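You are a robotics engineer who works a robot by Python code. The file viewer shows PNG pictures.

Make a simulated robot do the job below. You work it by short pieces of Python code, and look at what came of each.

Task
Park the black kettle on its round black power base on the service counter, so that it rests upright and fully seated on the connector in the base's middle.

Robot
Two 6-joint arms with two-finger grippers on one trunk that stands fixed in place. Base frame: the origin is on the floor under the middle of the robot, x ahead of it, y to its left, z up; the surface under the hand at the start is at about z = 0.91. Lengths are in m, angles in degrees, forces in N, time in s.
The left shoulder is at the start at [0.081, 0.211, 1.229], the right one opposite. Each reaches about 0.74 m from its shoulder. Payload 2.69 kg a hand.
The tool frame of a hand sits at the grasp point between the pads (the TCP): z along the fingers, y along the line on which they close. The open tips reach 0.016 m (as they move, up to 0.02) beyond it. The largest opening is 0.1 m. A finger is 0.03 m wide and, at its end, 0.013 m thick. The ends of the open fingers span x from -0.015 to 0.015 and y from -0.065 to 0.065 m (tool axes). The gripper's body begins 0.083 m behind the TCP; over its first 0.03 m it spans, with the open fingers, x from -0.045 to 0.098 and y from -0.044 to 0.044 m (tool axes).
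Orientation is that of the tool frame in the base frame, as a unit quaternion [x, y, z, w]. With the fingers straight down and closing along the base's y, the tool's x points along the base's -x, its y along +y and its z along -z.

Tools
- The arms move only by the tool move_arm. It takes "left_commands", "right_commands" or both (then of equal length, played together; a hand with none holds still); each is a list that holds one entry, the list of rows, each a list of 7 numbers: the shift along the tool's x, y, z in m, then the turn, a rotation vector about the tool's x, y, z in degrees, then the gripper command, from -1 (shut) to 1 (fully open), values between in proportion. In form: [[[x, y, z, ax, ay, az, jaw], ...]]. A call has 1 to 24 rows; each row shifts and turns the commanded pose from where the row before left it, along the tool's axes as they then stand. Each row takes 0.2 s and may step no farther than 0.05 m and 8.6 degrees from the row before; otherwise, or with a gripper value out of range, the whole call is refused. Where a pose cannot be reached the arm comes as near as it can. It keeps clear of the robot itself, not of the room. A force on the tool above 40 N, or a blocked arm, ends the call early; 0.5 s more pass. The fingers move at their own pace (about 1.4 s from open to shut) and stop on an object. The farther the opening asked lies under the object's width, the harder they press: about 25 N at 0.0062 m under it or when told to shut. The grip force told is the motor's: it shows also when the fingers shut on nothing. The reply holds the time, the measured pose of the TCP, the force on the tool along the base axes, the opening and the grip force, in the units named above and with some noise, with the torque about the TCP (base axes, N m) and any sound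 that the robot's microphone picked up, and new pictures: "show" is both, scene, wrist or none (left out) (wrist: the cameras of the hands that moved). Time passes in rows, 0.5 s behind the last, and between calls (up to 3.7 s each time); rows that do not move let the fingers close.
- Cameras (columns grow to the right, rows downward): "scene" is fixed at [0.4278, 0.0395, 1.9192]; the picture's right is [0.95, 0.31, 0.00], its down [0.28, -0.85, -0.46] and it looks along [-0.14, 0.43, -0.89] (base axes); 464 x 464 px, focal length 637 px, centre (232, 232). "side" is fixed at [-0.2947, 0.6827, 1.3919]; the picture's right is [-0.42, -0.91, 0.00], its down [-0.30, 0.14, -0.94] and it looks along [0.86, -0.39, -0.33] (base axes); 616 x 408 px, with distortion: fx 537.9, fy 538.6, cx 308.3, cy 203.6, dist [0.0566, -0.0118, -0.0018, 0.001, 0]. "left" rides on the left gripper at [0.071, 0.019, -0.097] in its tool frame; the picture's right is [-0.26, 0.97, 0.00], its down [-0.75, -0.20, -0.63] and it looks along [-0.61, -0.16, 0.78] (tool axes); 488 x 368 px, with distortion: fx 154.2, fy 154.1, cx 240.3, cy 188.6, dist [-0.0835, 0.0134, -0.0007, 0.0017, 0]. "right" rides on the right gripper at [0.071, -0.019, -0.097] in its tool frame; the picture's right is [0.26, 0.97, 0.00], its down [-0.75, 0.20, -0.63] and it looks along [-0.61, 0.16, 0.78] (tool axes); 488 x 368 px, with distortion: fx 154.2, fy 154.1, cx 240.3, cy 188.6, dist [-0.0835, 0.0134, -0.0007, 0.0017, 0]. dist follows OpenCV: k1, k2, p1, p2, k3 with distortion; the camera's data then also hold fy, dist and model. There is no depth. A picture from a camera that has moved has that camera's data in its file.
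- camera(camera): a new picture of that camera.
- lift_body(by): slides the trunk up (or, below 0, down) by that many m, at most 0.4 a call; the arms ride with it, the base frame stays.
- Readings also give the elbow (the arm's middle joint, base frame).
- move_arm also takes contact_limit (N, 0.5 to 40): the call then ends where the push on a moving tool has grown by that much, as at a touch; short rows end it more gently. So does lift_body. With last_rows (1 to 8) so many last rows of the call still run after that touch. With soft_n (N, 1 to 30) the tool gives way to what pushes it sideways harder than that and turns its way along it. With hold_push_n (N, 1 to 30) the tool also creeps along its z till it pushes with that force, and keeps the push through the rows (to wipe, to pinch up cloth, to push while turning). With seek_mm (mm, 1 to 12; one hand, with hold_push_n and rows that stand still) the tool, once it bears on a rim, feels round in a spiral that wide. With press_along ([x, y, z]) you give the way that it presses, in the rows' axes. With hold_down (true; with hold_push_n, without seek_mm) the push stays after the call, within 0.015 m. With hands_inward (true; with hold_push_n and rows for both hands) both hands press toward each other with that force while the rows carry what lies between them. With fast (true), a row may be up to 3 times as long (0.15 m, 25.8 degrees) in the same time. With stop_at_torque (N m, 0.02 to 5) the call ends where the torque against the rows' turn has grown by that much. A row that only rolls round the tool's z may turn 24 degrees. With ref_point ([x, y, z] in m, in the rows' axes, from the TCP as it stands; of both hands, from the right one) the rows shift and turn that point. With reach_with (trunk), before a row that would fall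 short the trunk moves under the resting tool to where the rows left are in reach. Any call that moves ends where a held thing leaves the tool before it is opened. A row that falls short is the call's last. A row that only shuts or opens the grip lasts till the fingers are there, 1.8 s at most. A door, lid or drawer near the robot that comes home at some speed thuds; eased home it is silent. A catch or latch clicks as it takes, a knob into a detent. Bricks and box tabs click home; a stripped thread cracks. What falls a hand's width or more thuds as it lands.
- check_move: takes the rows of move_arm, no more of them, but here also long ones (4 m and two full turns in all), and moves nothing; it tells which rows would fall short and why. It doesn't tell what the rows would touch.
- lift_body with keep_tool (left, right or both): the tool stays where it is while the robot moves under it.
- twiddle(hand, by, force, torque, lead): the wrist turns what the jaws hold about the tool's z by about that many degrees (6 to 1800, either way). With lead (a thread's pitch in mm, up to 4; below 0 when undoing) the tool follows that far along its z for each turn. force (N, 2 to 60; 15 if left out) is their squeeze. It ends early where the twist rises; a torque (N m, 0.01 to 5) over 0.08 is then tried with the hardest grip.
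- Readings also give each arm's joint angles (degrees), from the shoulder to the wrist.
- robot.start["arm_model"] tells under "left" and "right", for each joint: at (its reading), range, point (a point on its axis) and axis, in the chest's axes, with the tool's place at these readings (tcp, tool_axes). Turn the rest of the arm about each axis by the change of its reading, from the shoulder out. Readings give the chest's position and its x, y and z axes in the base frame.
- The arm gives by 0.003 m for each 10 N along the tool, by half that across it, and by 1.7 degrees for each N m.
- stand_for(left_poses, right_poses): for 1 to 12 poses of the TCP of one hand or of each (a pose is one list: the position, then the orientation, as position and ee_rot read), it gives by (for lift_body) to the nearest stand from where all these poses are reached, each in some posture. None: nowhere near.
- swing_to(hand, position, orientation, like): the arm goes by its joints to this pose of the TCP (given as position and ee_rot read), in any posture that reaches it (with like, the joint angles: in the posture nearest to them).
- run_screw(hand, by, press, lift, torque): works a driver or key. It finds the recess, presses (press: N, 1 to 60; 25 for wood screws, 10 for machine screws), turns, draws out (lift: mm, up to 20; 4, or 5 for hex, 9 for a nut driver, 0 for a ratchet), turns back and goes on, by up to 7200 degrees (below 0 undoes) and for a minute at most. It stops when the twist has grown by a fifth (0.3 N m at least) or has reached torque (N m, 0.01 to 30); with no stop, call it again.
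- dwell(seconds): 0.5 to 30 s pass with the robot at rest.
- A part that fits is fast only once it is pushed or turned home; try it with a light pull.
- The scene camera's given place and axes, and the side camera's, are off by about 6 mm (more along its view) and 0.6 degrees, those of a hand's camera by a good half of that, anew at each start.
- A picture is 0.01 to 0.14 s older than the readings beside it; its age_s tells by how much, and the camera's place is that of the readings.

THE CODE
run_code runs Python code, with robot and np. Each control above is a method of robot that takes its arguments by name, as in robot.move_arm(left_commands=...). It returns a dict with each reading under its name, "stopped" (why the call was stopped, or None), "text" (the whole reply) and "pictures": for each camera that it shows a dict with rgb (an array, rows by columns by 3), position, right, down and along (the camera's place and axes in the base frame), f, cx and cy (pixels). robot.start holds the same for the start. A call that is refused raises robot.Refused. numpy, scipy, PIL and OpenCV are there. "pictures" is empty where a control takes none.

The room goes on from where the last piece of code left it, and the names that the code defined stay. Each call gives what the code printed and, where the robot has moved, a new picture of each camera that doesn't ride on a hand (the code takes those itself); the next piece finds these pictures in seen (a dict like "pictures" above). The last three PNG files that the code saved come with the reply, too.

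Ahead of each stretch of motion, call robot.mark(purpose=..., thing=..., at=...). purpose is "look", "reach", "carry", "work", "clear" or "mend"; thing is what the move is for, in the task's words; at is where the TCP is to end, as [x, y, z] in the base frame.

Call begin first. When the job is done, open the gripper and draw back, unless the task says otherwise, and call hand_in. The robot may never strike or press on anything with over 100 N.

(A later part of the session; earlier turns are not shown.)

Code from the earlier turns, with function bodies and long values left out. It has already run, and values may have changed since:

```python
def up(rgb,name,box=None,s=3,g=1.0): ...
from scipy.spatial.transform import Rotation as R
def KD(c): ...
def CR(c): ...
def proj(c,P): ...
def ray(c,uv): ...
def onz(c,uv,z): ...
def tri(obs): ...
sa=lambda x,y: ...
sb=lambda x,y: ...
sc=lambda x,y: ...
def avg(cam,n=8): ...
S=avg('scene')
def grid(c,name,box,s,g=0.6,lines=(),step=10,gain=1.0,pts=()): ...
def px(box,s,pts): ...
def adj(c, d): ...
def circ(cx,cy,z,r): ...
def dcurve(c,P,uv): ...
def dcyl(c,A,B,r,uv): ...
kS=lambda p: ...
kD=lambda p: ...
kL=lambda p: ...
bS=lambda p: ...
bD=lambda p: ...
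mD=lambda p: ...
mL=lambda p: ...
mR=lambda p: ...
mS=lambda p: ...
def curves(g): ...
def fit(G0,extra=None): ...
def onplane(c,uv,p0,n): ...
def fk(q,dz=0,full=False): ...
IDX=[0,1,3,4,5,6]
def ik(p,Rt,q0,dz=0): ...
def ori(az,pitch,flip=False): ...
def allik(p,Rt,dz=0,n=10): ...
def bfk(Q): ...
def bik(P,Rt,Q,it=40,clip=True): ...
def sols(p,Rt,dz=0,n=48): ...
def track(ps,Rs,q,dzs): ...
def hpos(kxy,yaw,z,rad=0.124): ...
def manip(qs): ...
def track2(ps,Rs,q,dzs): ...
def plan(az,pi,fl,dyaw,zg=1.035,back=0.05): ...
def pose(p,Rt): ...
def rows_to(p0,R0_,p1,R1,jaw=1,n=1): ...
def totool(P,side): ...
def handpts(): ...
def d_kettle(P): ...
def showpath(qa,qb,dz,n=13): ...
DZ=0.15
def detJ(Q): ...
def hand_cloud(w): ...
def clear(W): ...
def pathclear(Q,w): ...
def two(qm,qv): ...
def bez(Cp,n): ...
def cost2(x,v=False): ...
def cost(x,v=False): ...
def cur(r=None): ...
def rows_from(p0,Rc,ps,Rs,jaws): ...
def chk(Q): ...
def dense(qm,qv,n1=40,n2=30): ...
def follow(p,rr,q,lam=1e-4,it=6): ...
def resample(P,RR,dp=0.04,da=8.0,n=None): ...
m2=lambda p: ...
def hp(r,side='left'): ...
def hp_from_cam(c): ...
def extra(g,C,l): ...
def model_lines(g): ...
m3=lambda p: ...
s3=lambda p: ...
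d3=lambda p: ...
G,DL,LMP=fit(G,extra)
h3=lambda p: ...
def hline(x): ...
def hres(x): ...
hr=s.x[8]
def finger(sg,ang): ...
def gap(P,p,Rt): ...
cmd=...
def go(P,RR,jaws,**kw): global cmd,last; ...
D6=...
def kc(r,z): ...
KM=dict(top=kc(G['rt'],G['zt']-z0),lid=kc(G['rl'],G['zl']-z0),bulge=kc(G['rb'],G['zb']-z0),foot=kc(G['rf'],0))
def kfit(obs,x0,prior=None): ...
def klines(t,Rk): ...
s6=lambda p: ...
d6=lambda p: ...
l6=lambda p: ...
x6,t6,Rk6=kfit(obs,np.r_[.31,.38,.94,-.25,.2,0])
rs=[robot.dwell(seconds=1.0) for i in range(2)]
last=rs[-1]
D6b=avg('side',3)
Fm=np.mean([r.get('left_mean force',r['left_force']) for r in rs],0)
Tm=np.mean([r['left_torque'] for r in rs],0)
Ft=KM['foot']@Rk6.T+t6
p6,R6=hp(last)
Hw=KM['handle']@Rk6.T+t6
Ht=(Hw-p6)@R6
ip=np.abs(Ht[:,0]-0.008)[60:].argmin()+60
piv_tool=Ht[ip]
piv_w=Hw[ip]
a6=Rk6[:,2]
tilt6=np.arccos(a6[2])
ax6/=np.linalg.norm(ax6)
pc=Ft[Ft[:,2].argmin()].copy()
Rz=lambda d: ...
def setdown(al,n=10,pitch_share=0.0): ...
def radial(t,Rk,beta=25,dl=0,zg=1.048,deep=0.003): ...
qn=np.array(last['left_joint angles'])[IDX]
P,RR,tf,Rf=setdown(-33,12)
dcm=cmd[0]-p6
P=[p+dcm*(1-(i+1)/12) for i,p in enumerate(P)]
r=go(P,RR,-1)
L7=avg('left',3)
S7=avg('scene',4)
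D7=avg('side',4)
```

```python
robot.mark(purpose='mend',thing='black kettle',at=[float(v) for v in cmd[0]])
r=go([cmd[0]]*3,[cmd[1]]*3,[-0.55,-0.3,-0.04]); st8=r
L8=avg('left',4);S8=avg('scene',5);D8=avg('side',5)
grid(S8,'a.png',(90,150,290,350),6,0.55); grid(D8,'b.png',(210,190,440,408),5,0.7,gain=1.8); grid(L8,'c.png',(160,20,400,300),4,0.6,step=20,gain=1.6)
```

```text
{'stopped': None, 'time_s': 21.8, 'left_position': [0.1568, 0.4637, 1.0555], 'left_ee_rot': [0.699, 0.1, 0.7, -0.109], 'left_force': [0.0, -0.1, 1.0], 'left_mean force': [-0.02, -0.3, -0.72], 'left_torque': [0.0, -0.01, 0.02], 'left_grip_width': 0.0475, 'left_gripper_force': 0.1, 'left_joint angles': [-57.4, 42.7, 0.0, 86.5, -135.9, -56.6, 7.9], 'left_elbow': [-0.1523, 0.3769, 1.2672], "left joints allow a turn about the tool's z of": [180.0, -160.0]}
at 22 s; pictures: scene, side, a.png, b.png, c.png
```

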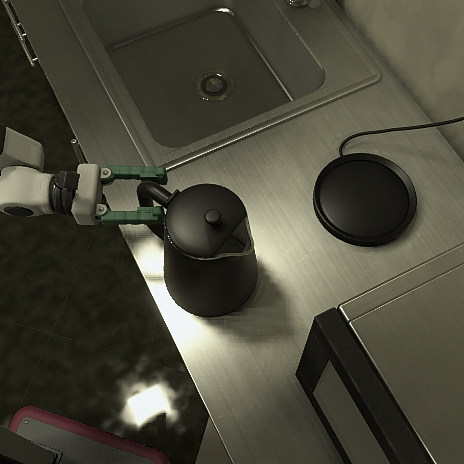

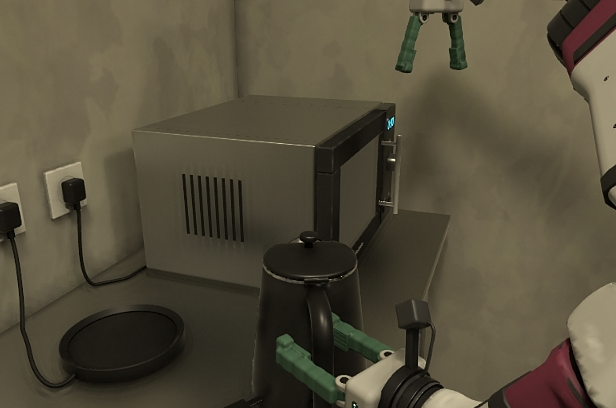

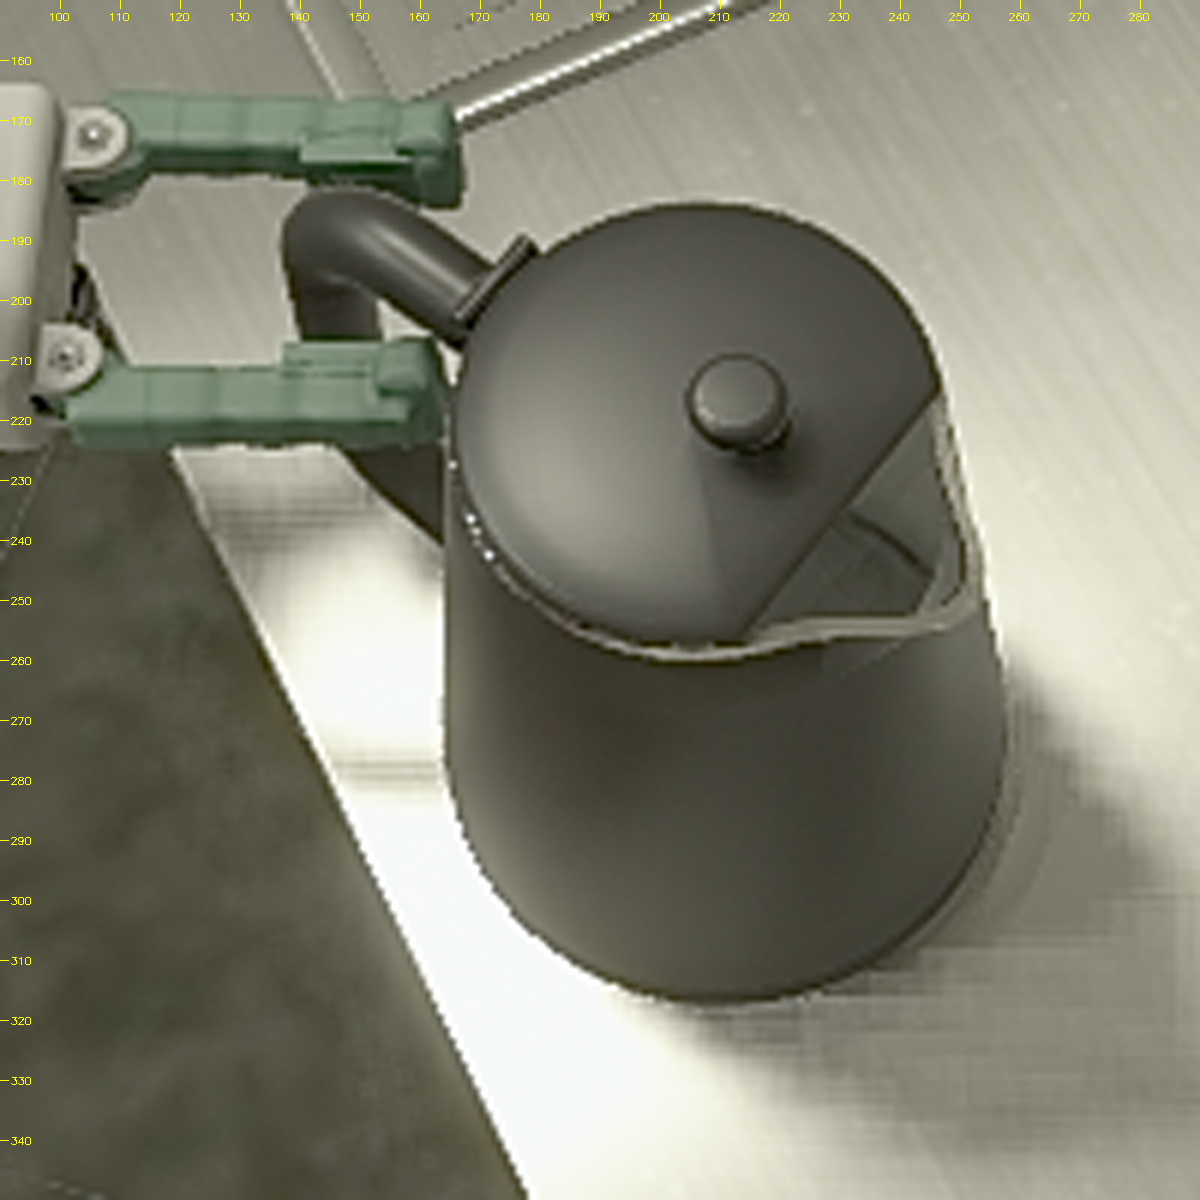

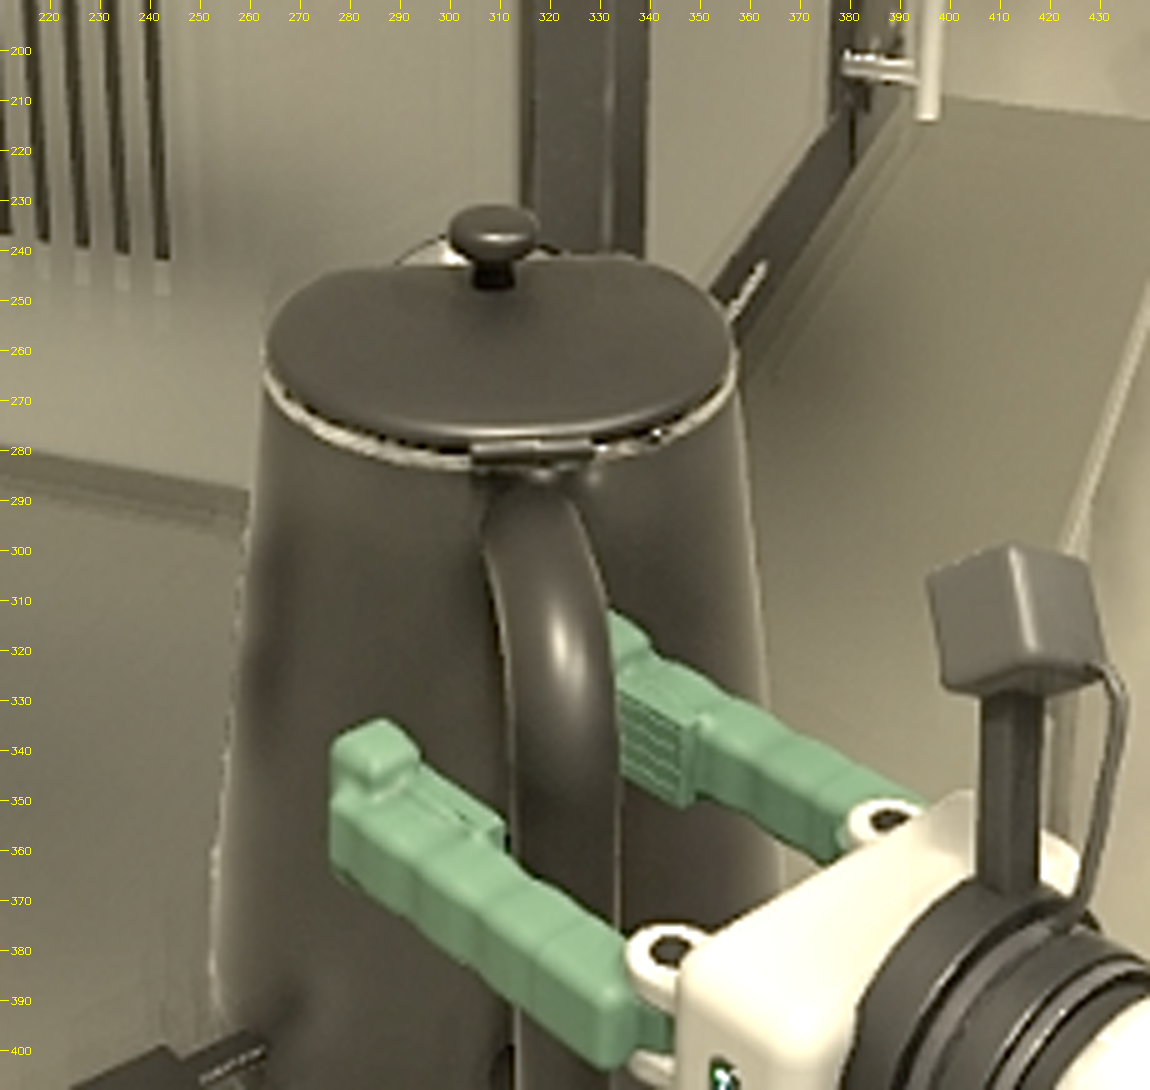

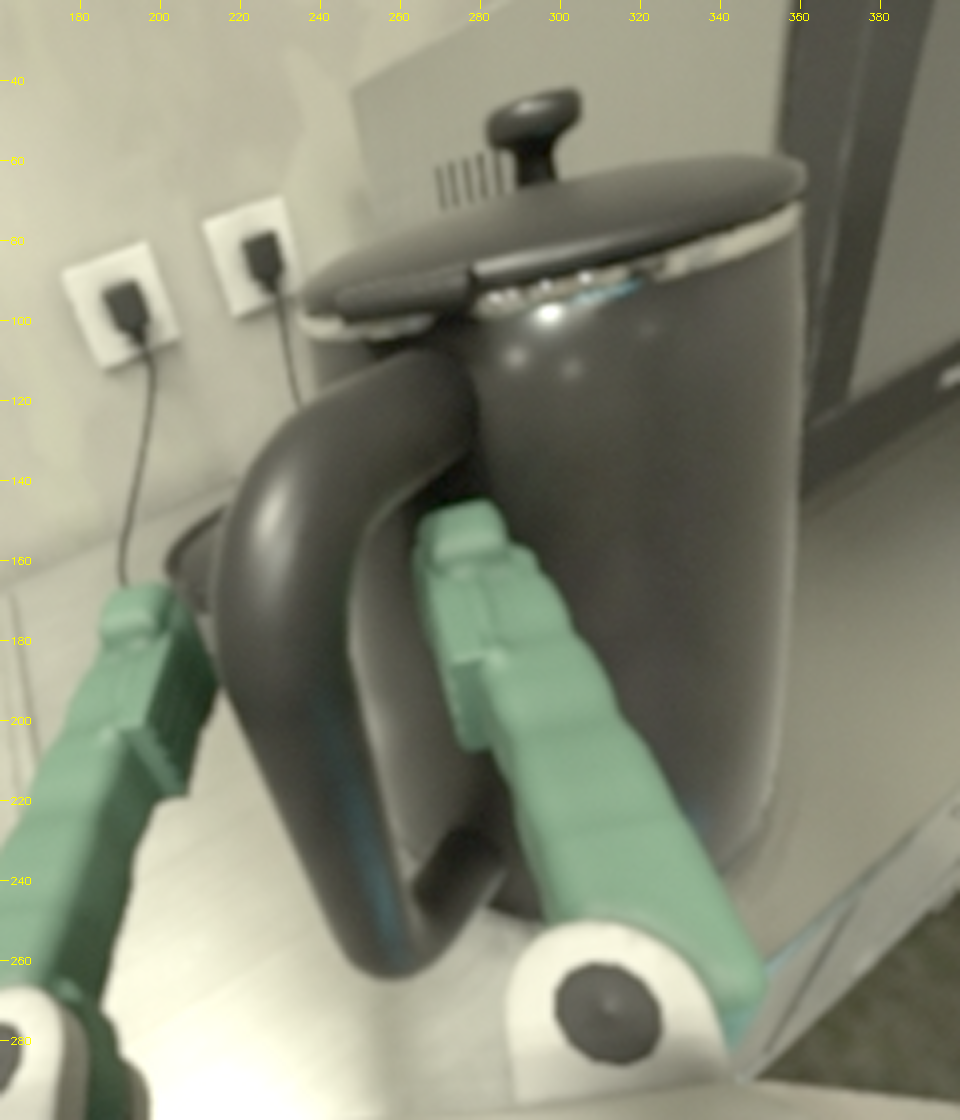

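```python
CS=adj(S8,DL['S']);CD=adj(D8,DL['D']);CL=adj(L8,DL['L'])
s8=lambda p:px((90,150),6,p); d8=lambda p:px((210,190),5,p); l8=lambda p:px((160,20),4,p)
obs=[(CS,'top',s8([(447,440),(480,555),(545,620),(620,652),(700,662)]),.7),(CS,'lid',s8([(540,258),(610,217),(700,202),(800,220),(880,272),(935,365)]),.8),
(CS,'bulge',s8([(445,770),(480,880),(560,960),(640,993),(720,1005),(820,985),(930,920),(990,830),(1006,750)]),.7),(CS,'knob',s8((736,398)),1.),
(CS,'handle',s8([(490,258),(420,208),(360,183),(305,198),(282,245),(298,330),(380,325),(380,295),(440,335)]),1),
(CD,'top',d8([(265,385),(310,435),(390,465),(450,473),(640,452),(715,420),(738,380)]),.7),(CD,'knob',d8((493,221)),1.),
(CD,'handle',d8([(485,560),(505,660),(513,780),(515,1060),(600,585),(612,680),(617,820),(620,910)]),1),
(CL,'handle',l8([(340,382),(270,437),(228,510),(214,600),(226,710),(290,840),(440,468),(375,515),(352,580),(355,680),(385,810)]),1.2)]
x8,t8,Rk8=kfit(obs,np.r_[tf,0,0,np.radians(-21)])
p8,R8=hp(st8)
Hw=KM['handle']@Rk8.T+t8; print('bar in tool',((Hw-p8)@R8)[[90,110,130]],Hw[[90,110,130]])
grid(CS,'a.png',(90,150,290,350),5,0.55,klines(t8,Rk8)); grid(CL,'c.png',(160,20,400,300),3,0.6,klines(t8,Rk8),step=20,gain=1.4)
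```

```text
top [-0.1  0.1  0.3  0.1  0.2]
lid [-0.4  0.2  0.1  0.3  0.3  0.5]
bulge [-0.   0.3  0.2 -0.2  0.1 -0.4  0.3  0.5  0.5]
knob [-0.1 -0.5]
handle [ 1.   0.7  0.6 -0.1 -0.  -0.2  0.2  0.4 -0.4]
top [-0.1  0.3  0.5  0.3 -0.3  1.   0.6]
knob [ 0.3 -0.2]
handle [ 0.5  0.4 -0.   0.1  0.6  0.4  0.6  1.3]
handle [ 2.3  0.5  1.   0.7  1.8 -0.  -0.5  0.6  1.1  1.3 -0.1]
bottom centre [0.2593 0.4247 0.909 ] tilt 0.2 toward 3.0 yaw -18.2 lowest [0.3375 0.4299 0.9088] lever [0.236  0.5347 0.9293]
bar in tool [[ 0.012  -0.0028 -0.012 ]
 [-0.0049 -0.0038 -0.0138]
 [-0.0219 -0.0038 -0.0142]] [[0.1445 0.4627 1.0675]
 [0.1425 0.4634 1.0506]
 [0.142  0.4635 1.0336]]
at 22 s; pictures: a.png, c.png
```

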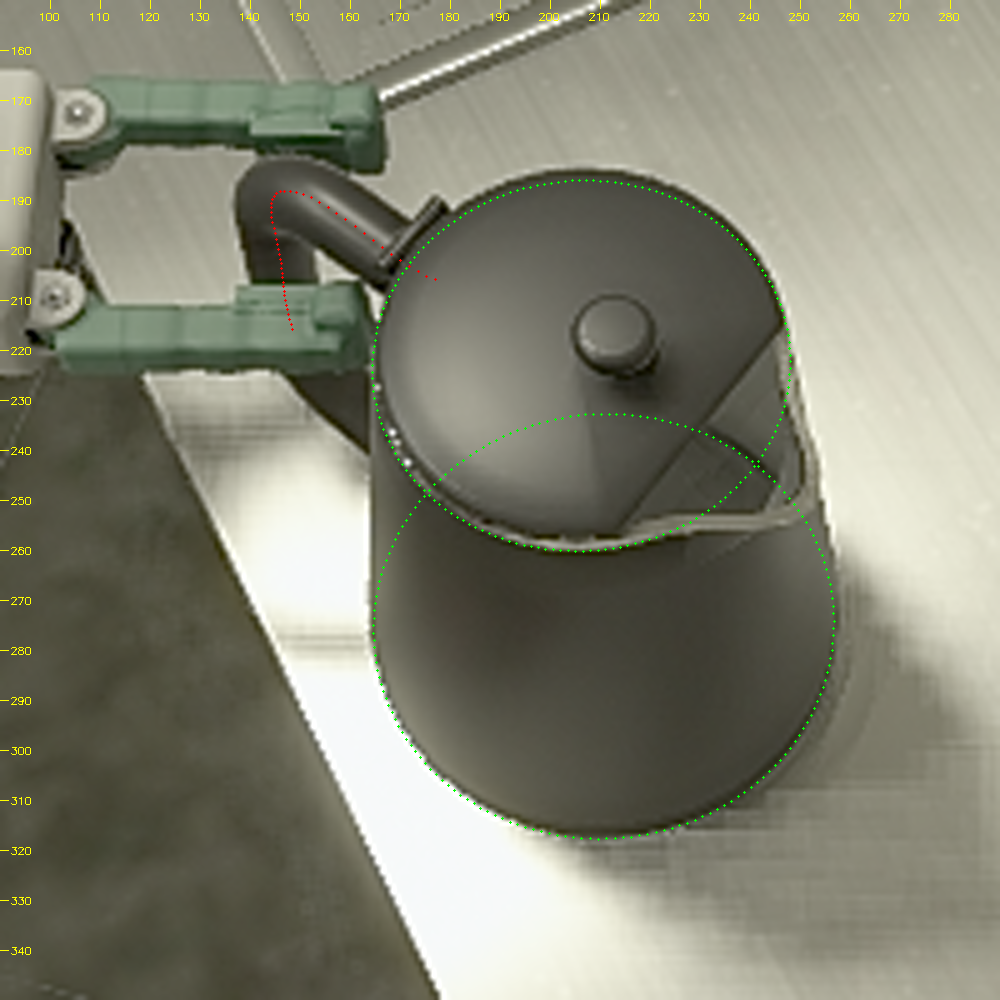

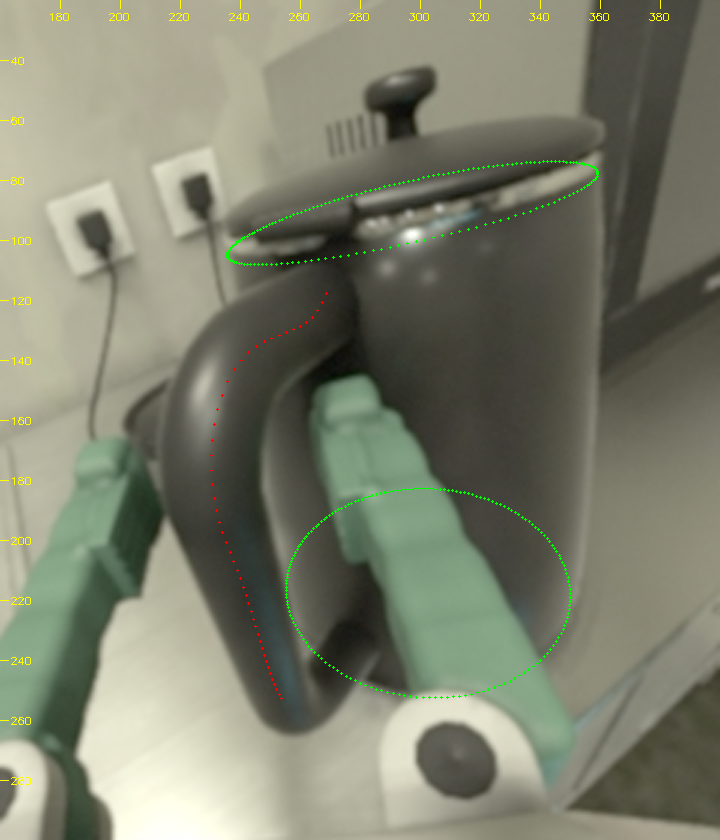

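```python
H2=KM['handle'][:,[0,2]]  # x toward the kettle axis, z up
def sect(sg,w,hw=0.0115):
    pts=[(y,x) for y in (w/2,) for x in np.linspace(-hw,hw,7)]+[(y,x) for y in np.linspace(w/2,w/2+.016,7) for x in(-hw,hw)]
    return np.array([(sg*y,x) for y,x in pts])
def need_w(beta,zc):
    b=np.radians(beta); M=np.array([[np.cos(b),-np.sin(b)],[np.sin(b),np.cos(b)]]); i=np.abs(H2[60:,1]-zc).argmin()+60; c=np.array([H2[i,0],zc]); ws=[]
    for sg_ in (1,-1):
        lo,hi=0,0.07
        for k_ in range(14):
            w=(lo+hi)/2; Pq=c+sect(sg_,w)@M.T; d=np.linalg.norm(Pq[:,None]-H2[None],axis=2).min()-(hr-.0015)
            lo,hi=(w,hi) if d<0 else (lo,w)
        ws.append(w/2)
    return ws[0]+ws[1],c+M@[(ws[0]-ws[1])/2,0]
bs=np.arange(10,41,2.);zs=np.arange(.126,.150,.001)
Wd=np.zeros((len(bs),len(zs)));Cc=np.zeros((len(bs),len(zs),2))
for i,b in enumerate(bs):
    for j,z_ in enumerate(zs): Wd[i,j],Cc[i,j]=need_w(b,z_)
for W_ in (8,10,12):
  for roll in (20,25,30):
    tl=np.radians(bs-roll)[:,None]; rel=np.array([-.008,.07])-Cc
    E=25*Wd+W_*(-rel[...,0]*np.sin(tl)+rel[...,1]*np.cos(tl)); i,j=np.unravel_index(E.argmin(),E.shape)
    print(W_,roll,'beta',bs[i],'tilt',bs[i]-roll,'TCP in kettle',Cc[i,j],'z',round(Cc[i,j,1]+.909,4),'w',Wd[i,j].round(4))
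```

```text
8 20 beta 16.0 tilt -4.0 TCP in kettle [-0.1224  0.1423] z 1.0513 w 0.0288
8 25 beta 18.0 tilt -7.0 TCP in kettle [-0.1225  0.1413] z 1.0503 w 0.0298
8 30 beta 18.0 tilt -12.0 TCP in kettle [-0.1225  0.1413] z 1.0503 w 0.0298
10 20 beta 22.0 tilt 2.0 TCP in kettle [-0.1223  0.1415] z 1.0505 w 0.0328
10 25 beta 22.0 tilt -3.0 TCP in kettle [-0.1223  0.1415] z 1.0505 w 0.0328
10 30 beta 24.0 tilt -6.0 TCP in kettle [-0.1224  0.1405] z 1.0495 w 0.0341
12 20 beta 24.0 tilt 4.0 TCP in kettle [-0.1221  0.1416] z 1.0506 w 0.0346
12 25 beta 26.0 tilt 1.0 TCP in kettle [-0.122   0.1417] z 1.0507 w 0.0364
12 30 beta 28.0 tilt -2.0 TCP in kettle [-0.1221  0.1407] z 1.0497 w 0.0379
at 22 s; pictures: none, as the robot has not moved
```

```python
psi=np.degrees(np.arctan2(-Rk8[1,0],-Rk8[0,0]))%360; ub=np.array([np.cos(np.radians(psi)),np.sin(np.radians(psi)),0])
Rg2=ori(psi-90,0,True)@Rz(-23); pgr=np.array([t8[0],t8[1],1.0495])+0.1222*ub+0.001*Rg2[:,2]
az0=np.degrees(np.arctan2(cmd[1][1,2],cmd[1][0,2])); n=9
P=[];RR=[]
for s_ in np.linspace(0,1,n+1)[1:]:
    sp=min(1,s_*1.6); p_=cmd[0]+(pgr-cmd[0])*sp-np.array([0,0,.002])*np.sin(np.pi*s_)
    P.append(p_); RR.append(ori(az0+(psi-90-az0)*s_,0,True)@Rz(-23*s_**1.2))
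HCw=KM['handle']@Rk8.T+t8
def fclear(p_,R_,w):
    ang=np.arcsin((0.029-w/2)/0.075); o=[]
    for sg_ in(1,-1):
        Wp=p_+np.concatenate(finger(sg_,ang))@R_.T
        o+=[(np.linalg.norm(Wp[:,None]-HCw[None],axis=2).min()-hr),(np.hypot(Wp[:,0]-t8[0],Wp[:,1]-t8[1])-np.interp(Wp[:,2],[.91,1.1],[.079,.06])).min()]
    return np.array(o).round(4)
for p_,R_ in zip(P,RR): print(p_,fclear(p_,R_,0.048))
rows=rows_from(*cmd,P,RR,-0.04); print(np.linalg.norm(np.array(rows)[:,3:6],axis=1))
ck=robot.check_move(left_commands=[rows])['text']; print(ck)
if 'every row' in ck and min(fclear(a,b,.048).min() for a,b in zip(P,RR))>0.002:
    robot.mark(purpose='mend',thing='black kettle',at=[float(v) for v in pgr])
    r=go(P,RR,-0.04); st9=r
    L9=avg('left',4);S9=avg('scene',4);D9=avg('side',4)
    grid(adj(S9,DL['S']),'a.png',(80,150,280,350),5,0.55,klines(t8,Rk8)); grid(D9,'b.png',(240,220,480,408),5,0.7,gain=1.8); grid(adj(L9,DL['L']),'c.png',(160,40,420,310),4,0.6,klines(t8,Rk8),step=20,gain=1.6)
```

```text
[0.1536 0.4627 1.0539] [0.008  0.0076 0.0084 0.0518]
[0.1514 0.463  1.0522] [0.008  0.0072 0.008  0.056 ]
[0.1493 0.4632 1.0506] [0.0071 0.0074 0.0079 0.06  ]
[0.1471 0.4635 1.0493] [0.007  0.0084 0.0081 0.0638]
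[0.1449 0.4637 1.0482] [0.0074 0.0102 0.0086 0.0675]
[0.1435 0.4639 1.0478] [0.0069 0.012  0.0086 0.0702]
[0.1435 0.4639 1.0482] [0.0056 0.0136 0.0076 0.0714]
[0.1435 0.4639 1.0488] [0.005  0.0151 0.0065 0.0725]
[0.1435 0.4639 1.0495] [0.0029 0.0155 0.0053 0.0728]
[6.3038 6.4489 6.5303 6.5925 6.6441 6.6888 6.7286 6.7647 6.7978]
every row is in reach
{'stopped': None, 'time_s': 24.0, 'left_position': [0.1451, 0.4643, 1.0497], 'left_ee_rot': [0.479, 0.521, 0.644, -0.291], 'left_force': [0.3, 0.2, 1.1], 'left_torque': [-0.02, 0.02, -0.01], 'left_grip_width': 0.0475, 'left_gripper_force': 0.2, 'left_joint angles': [-45.5, 8.0, 0.0, 99.0, -96.5, -63.7, -28.3], 'left_elbow': [-0.1273, 0.2297, 1.1599], "left joints allow a turn about the tool's z of": [140.0, -200.0]}
at 24 s; pictures: scene, side, a.png, b.png, c.png
```

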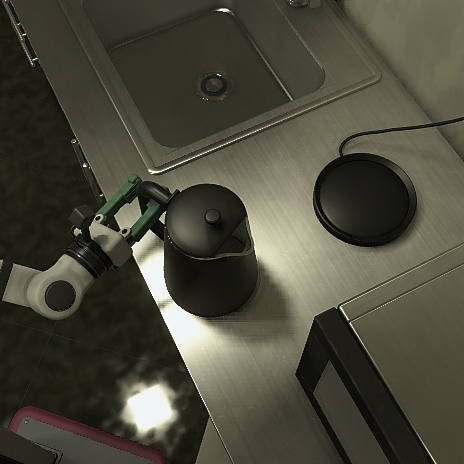

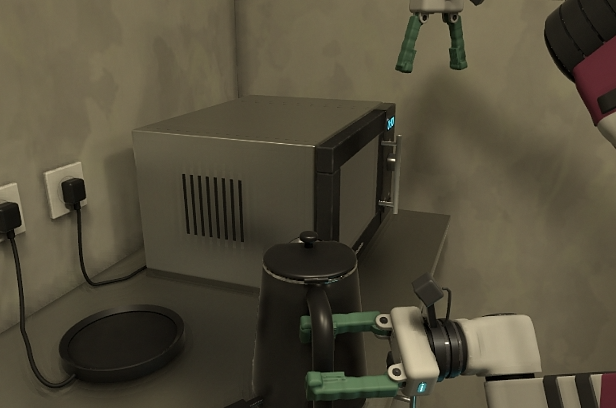

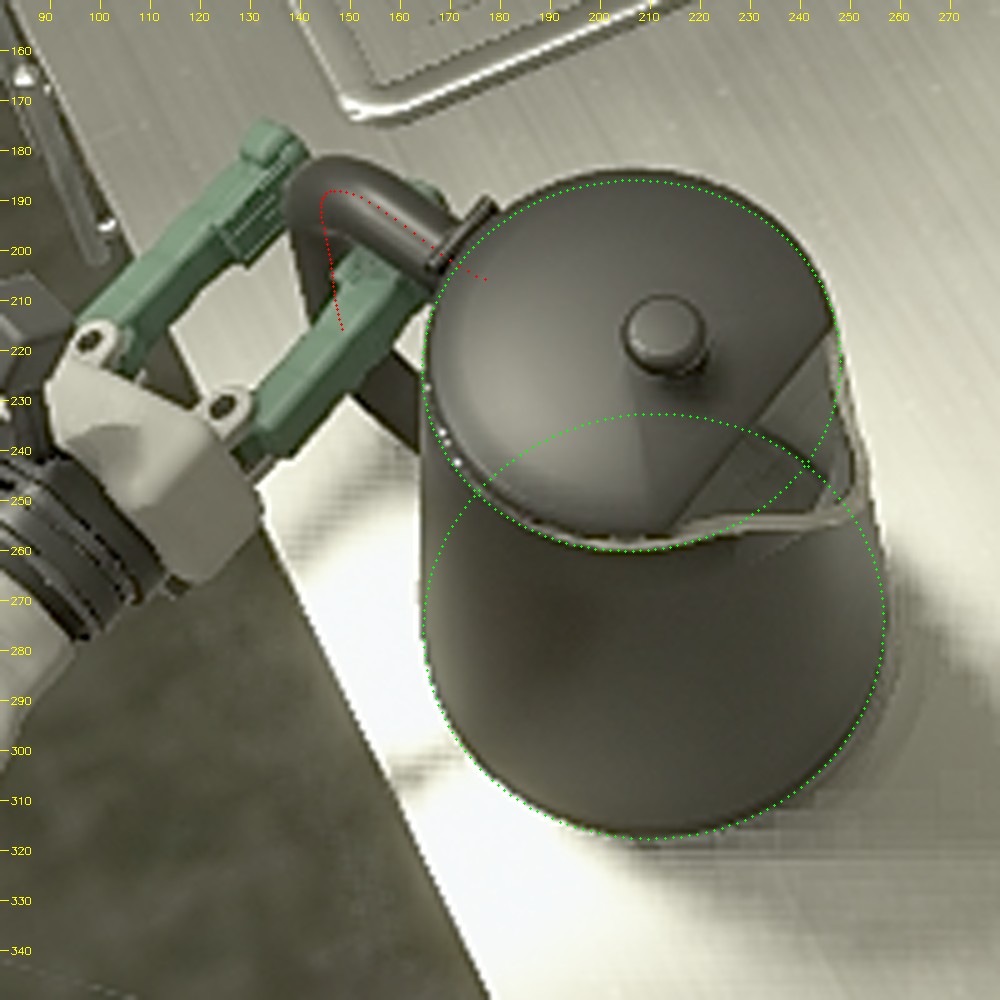

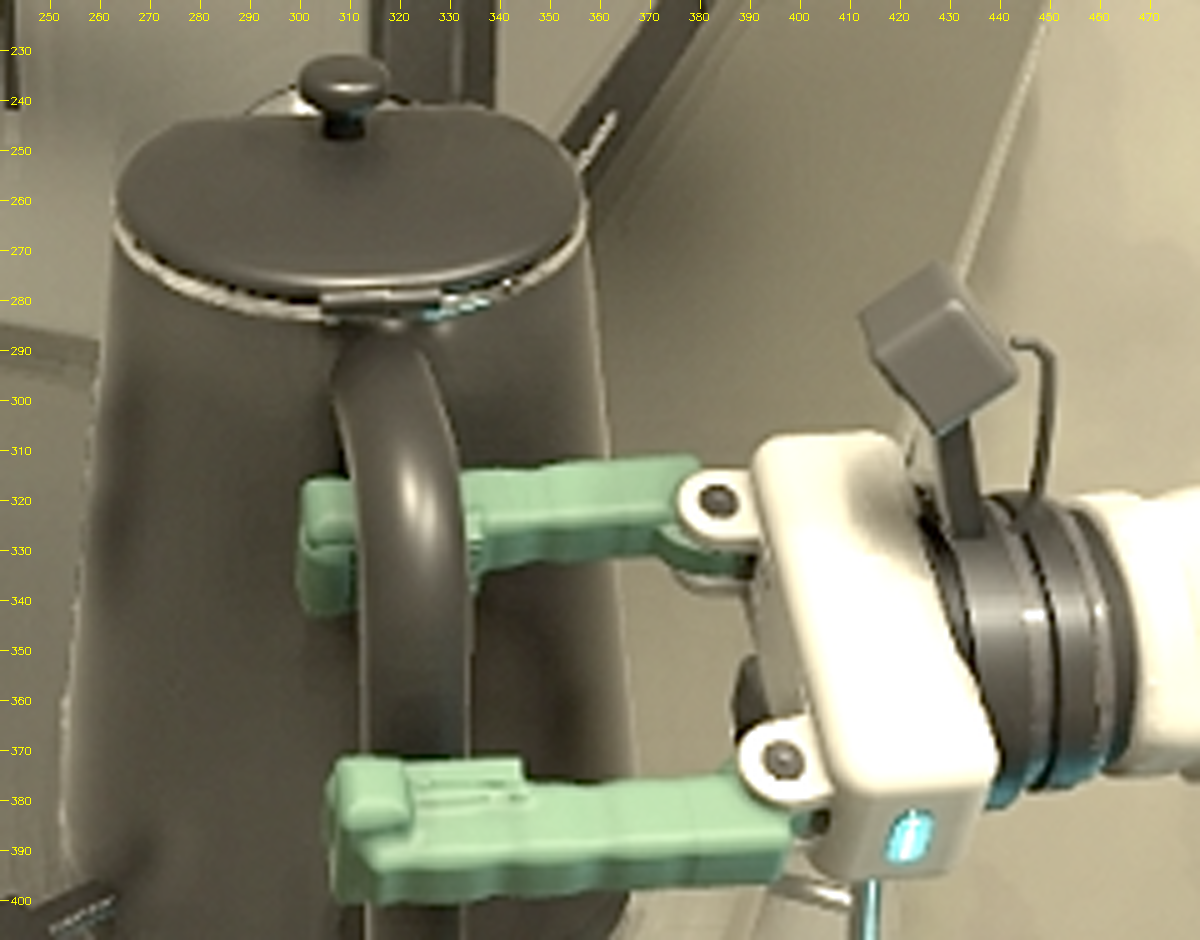

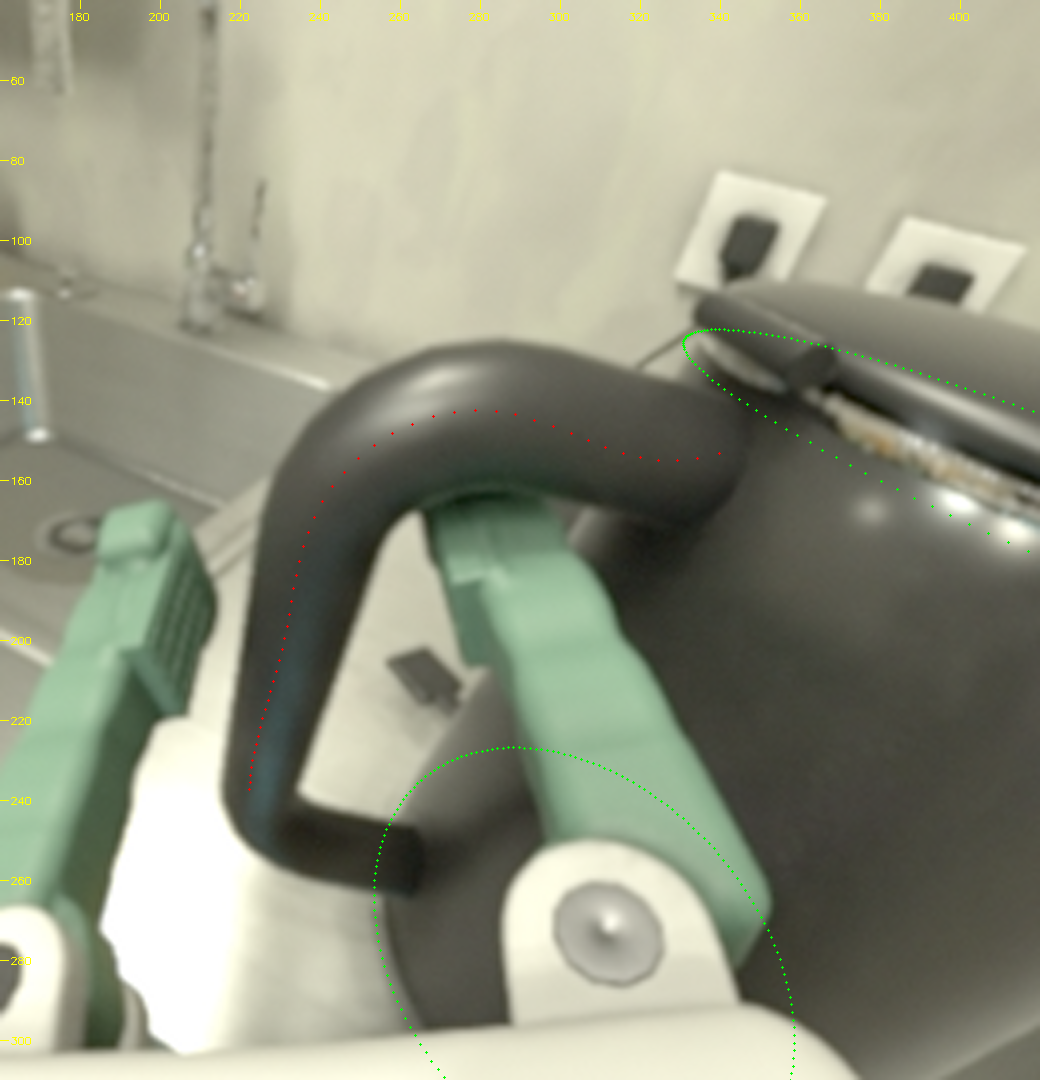

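```python
robot.mark(purpose='mend',thing='black kettle',at=[float(v) for v in pgr])
r=go([pgr]*4,[Rg2]*4,-1); st10=r
if 0.02<r['left_grip_width']<0.045:
    dest=np.array([G['bx'],G['by'],G['bzi']])
    robot.mark(purpose='carry',thing='black kettle',at=[float(v) for v in dest+Rz(175-psi)@(pgr-t8)])
    u_=(dest-t8)*[1,1,0]; u_/=np.linalg.norm(u_)
    r=go([pgr+[0,0,h]+u_*a for h,a in((.004,0),(.012,0),(.022,.001),(.032,.004),(.04,.008))],[Rg2]*5,-1); st11=r
    L11=avg('left',3);S11=avg('scene',3);D11=avg('side',3)
    tp=t8+hp(r)[0]-hp(st9)[0]
    grid(adj(S11,DL['S']),'a.png',(90,140,290,340),6,0.55,klines(tp,Rk8)); grid(adj(D11,DL['D']),'b.png',(210,170,440,408),5,0.7,klines(tp,Rk8),gain=1.8); grid(adj(L11,DL['L']),'c.png',(160,40,420,310),3.5,0.6,klines(tp,Rk8),step=20,gain=1.6)
```

```text
{'stopped': None, 'time_s': 26.4, 'left_position': [0.145, 0.4642, 1.0494], 'left_ee_rot': [0.486, 0.515, 0.639, -0.3], 'left_force': [-0.6, -0.6, 0.9], 'left_mean force': [-0.47, 0.06, -0.05], 'left_torque': [0.27, 0.81, 0.01], 'left_grip_width': 0.0286, 'left_gripper_force': 25.5, 'left_joint angles': [-45.6, 7.7, 0.0, 99.2, -96.7, -63.6, -29.8], 'left_elbow': [-0.1297, 0.2306, 1.1594], "left joints allow a turn about the tool's z of": [140.0, -200.0]}
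{'stopped': None, 'time_s': 28.6, 'left_position': [0.1522, 0.4699, 1.0886], 'left_ee_rot': [0.48, 0.521, 0.643, -0.292], 'left_force': [0.5, 0.0, -8.9], 'left_torque': [0.3, 0.8, 0.0], 'left_grip_width': 0.0286, 'left_gripper_force': 25.2, 'left_joint angles': [-47.1, 9.4, 0.0, 109.3, -90.8, -63.3, -38.2], 'left_elbow': [-0.1341, 0.2361, 1.1633], "left joints allow a turn about the tool's z of": [130.0, -210.0]}
at 29 s; pictures: scene, side, a.png, b.png, c.png
```

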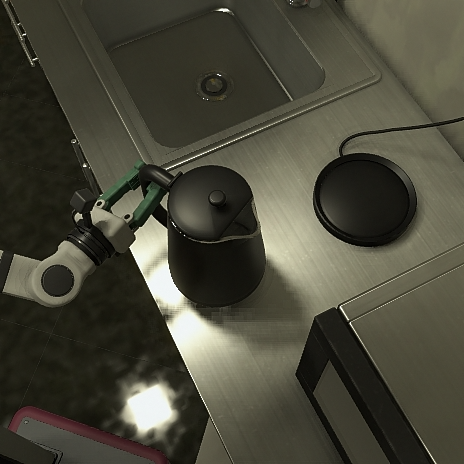

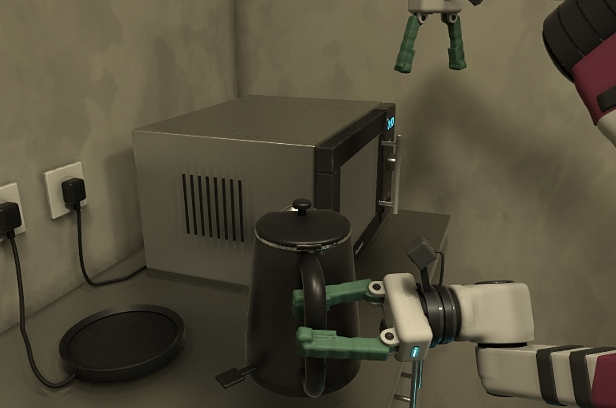

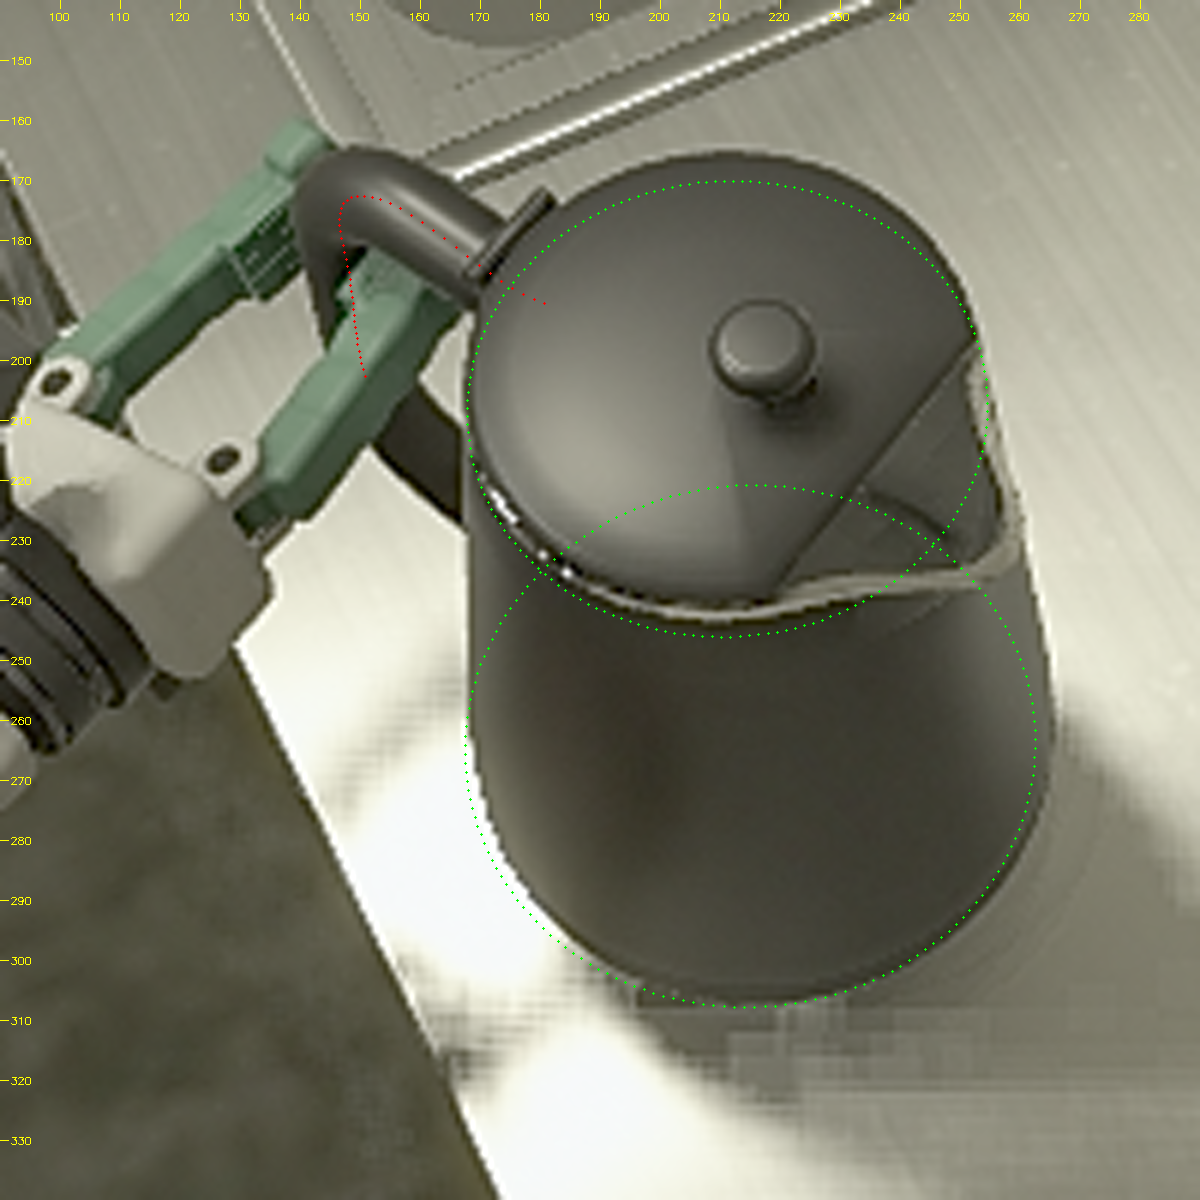

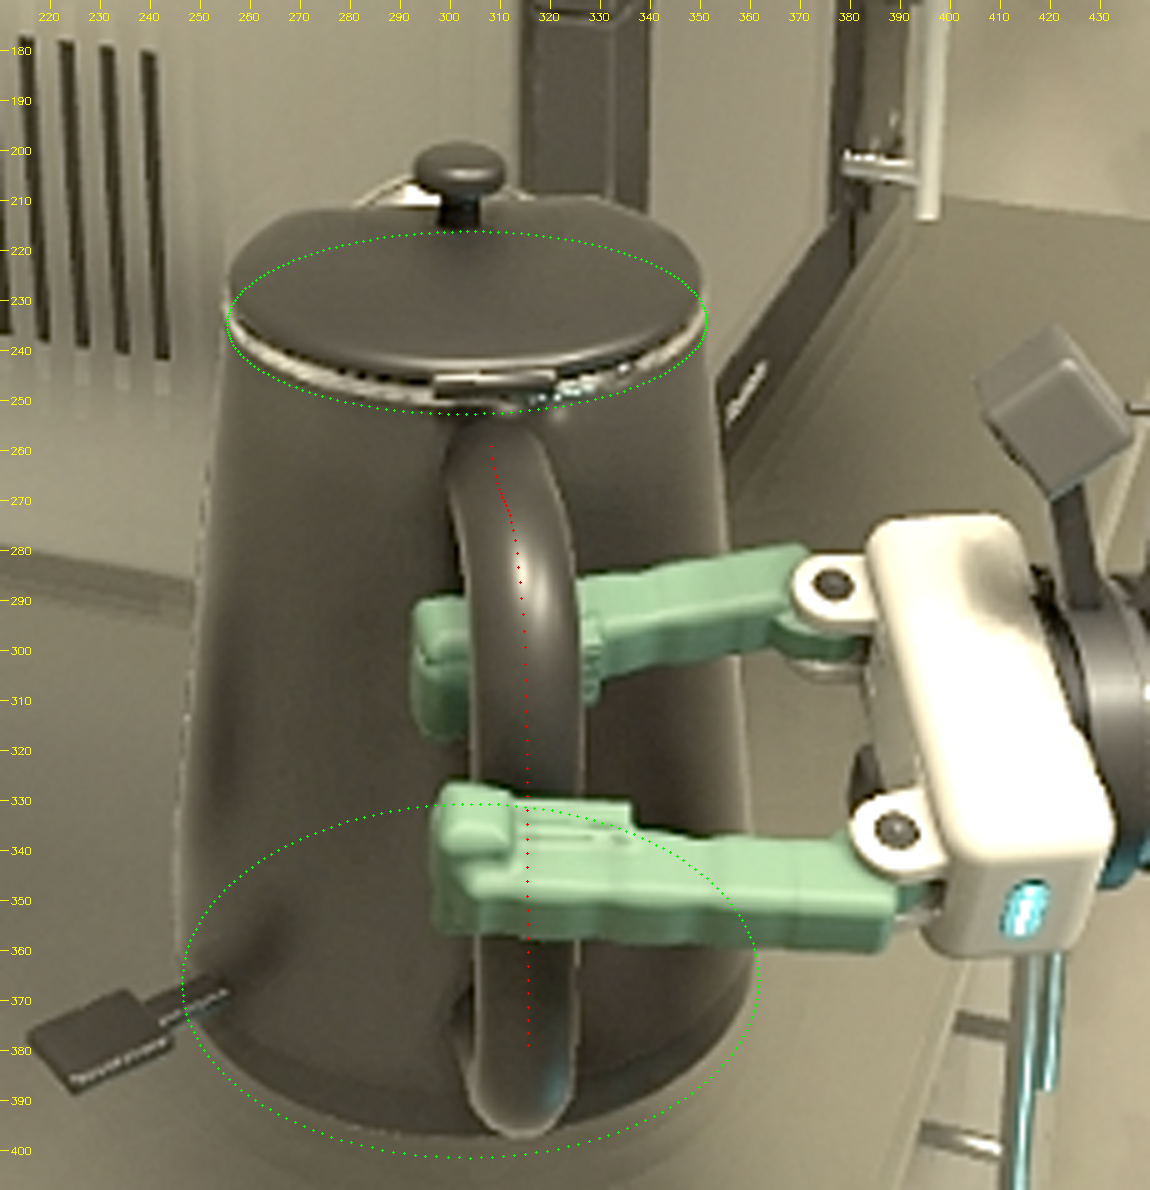

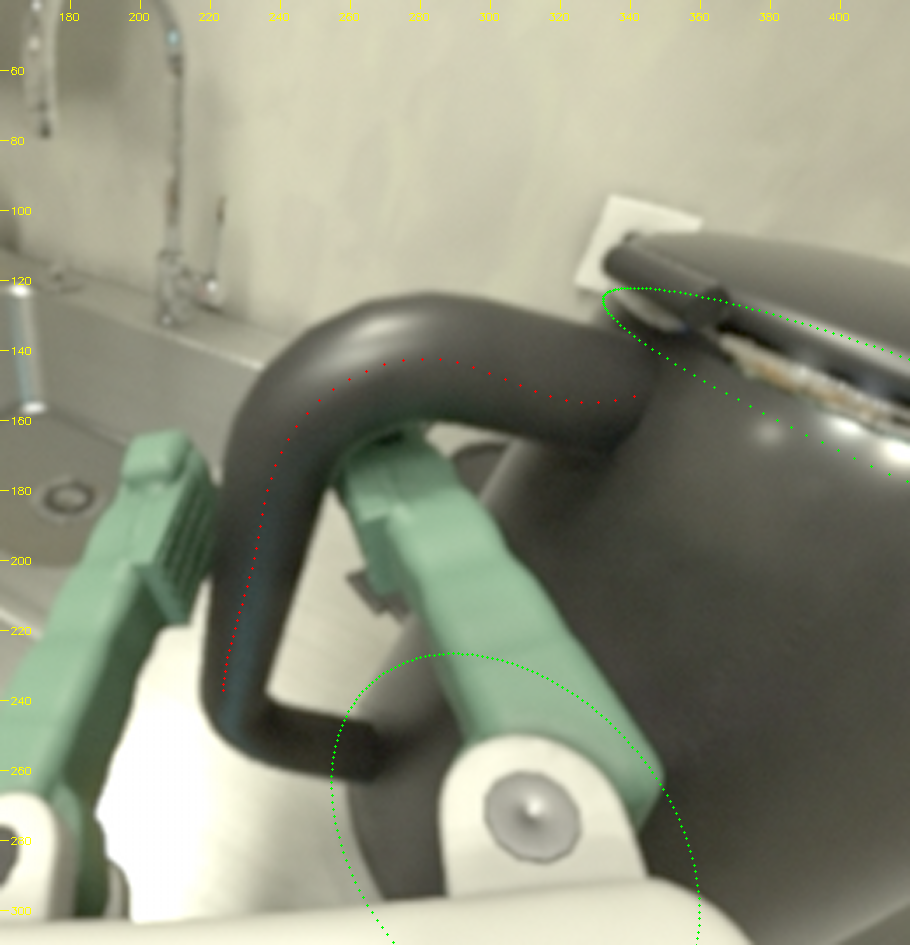

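```python
CS=adj(S11,DL['S']);CD=adj(D11,DL['D']);CL=adj(L11,DL['L'])
s_=lambda p:px((90,140),6,p); d_=lambda p:px((210,170),5,p)
obs=[(CS,'top',s_([(466,420),(492,515),(555,585),(630,615),(720,625)]),.7),(CS,'lid',s_([(560,203),(640,163),(730,150),(830,168),(915,220),(970,315)]),.8),
(CS,'bulge',s_([(478,770),(512,868),(585,948),(670,990),(760,1003),(860,985),(965,920),(1035,820),(1056,730)]),.7),(CS,'knob',s_((763,345)),1.),
(CS,'handle',s_([(505,215),(430,172),(360,146),(310,165),(293,215),(312,305),(400,265),(455,300)]),1),
(CD,'top',d_([(225,318),(270,372),(350,400),(420,410),(610,390),(680,355),(706,315)]),.7),(CD,'knob',d_((460,157)),1.),
(CD,'foot',d_([(215,1050),(280,1100),(370,1130),(450,1137),(600,1118),(680,1080),(735,1030)]),.7),(CD,'lever',d_((100,1038)),1.5),
(CD,'handle',d_([(447,500),(465,600),(471,740),(476,980),(565,490),(578,580),(585,740),(580,980)]),1)]
x11,t11,Rk11=kfit(obs,np.r_[tp,0,0,np.radians(-21)])
p11,R11=hp(st11)
def place_pose(t,Rk,ph,Rh,centre,psi_t):
    a=Rk[:,2]; ax=np.cross(a,[0,0,1.]); Ru=R.from_rotvec(ax/np.linalg.norm(ax)*np.arccos(a[2])).as_matrix(); Rk2=Ru@Rk
    ps_=np.degrees(np.arctan2(-Rk2[1,0],-Rk2[0,0]))%360; Rr=Rz((psi_t-ps_) if psi_t else 0)@Ru
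    return centre+Rr@(ph-t),Rr@Rh
hov=dest+[0,0,0.019]
qn=np.array(last['left_joint angles'])[IDX]
for pt_ in (162,168,175):
    ph,Rh=place_pose(t11,Rk11,p11,R11,hov,pt_)
    Pn,Rn=resample([cmd[0],ph],[cmd[1],Rh],n=6); Pn=list(Pn)+[ph-[0,0,.02],ph-[0,0,.02]-0.07*Rh[:,2]]; Rn=list(Rn)+[Rh,Rh]
    qs=track2(np.array(Pn),Rn,qn,DZ); print(pt_,ph,qs[-3:].round().tolist(),detJ(qs)[1].min(),robot.check_move(left_commands=[rows_from(*cmd,Pn,Rn,-1)])['text'])
print(dest,hov)
```

```text
top [-0.6  0.7  1.6  0.9  0.6]
lid [0.5 0.5 0.5 0.6 0.8 0.7]
bulge [-0.2 -0.4 -0.2 -0.   0.1 -0.1 -0.6 -0.5  0.3]
knob [-0.7 -0.5]
handle [ 1.3 -0.   0.3  0.3 -0.1 -0.   0.6 -0.1]
top [-0.1  0.6  0.6  0.6  0.1 -0.1  0.1]
knob [0.2 0.3]
foot [-0.3  0.  -0.3 -0.8 -0.2  0.2  1.2]
lever [-0.3  1.1]
handle [1.3 1.4 1.1 0.3 1.9 1.  1.3 0.6]
bottom centre [0.2708 0.4305 0.9518] tilt 1.6 toward 169.0 yaw -17.8 lowest [0.1936 0.4437 0.9496] lever [0.246  0.5403 0.9708]
162 [0.3593 0.6822 1.0816] [[-2.0, 40.0, 58.0, -65.0, -53.0, -36.0], [-0.0, 39.0, 51.0, -70.0, -51.0, -30.0], [-9.0, 32.0, 71.0, -69.0, -61.0, -41.0]] 0.05199297727653663 every row is in reach
168 [0.3558 0.67   1.0816] [[0.0, 37.0, 59.0, -62.0, -60.0, -41.0], [2.0, 36.0, 52.0, -67.0, -59.0, -36.0], [-5.0, 29.0, 70.0, -68.0, -68.0, -45.0]] 0.05722719785602065 every row is in reach
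175 [0.3534 0.6555 1.0816] [[4.0, 34.0, 58.0, -61.0, -69.0, -45.0], [5.0, 33.0, 52.0, -65.0, -67.0, -40.0], [1.0, 25.0, 67.0, -68.0, -75.0, -48.0]] 0.06069931091771795 every row is in reach
[0.4739 0.643  0.9224] [0.4739 0.643  0.9414]
at 29 s; pictures: scene, side
```

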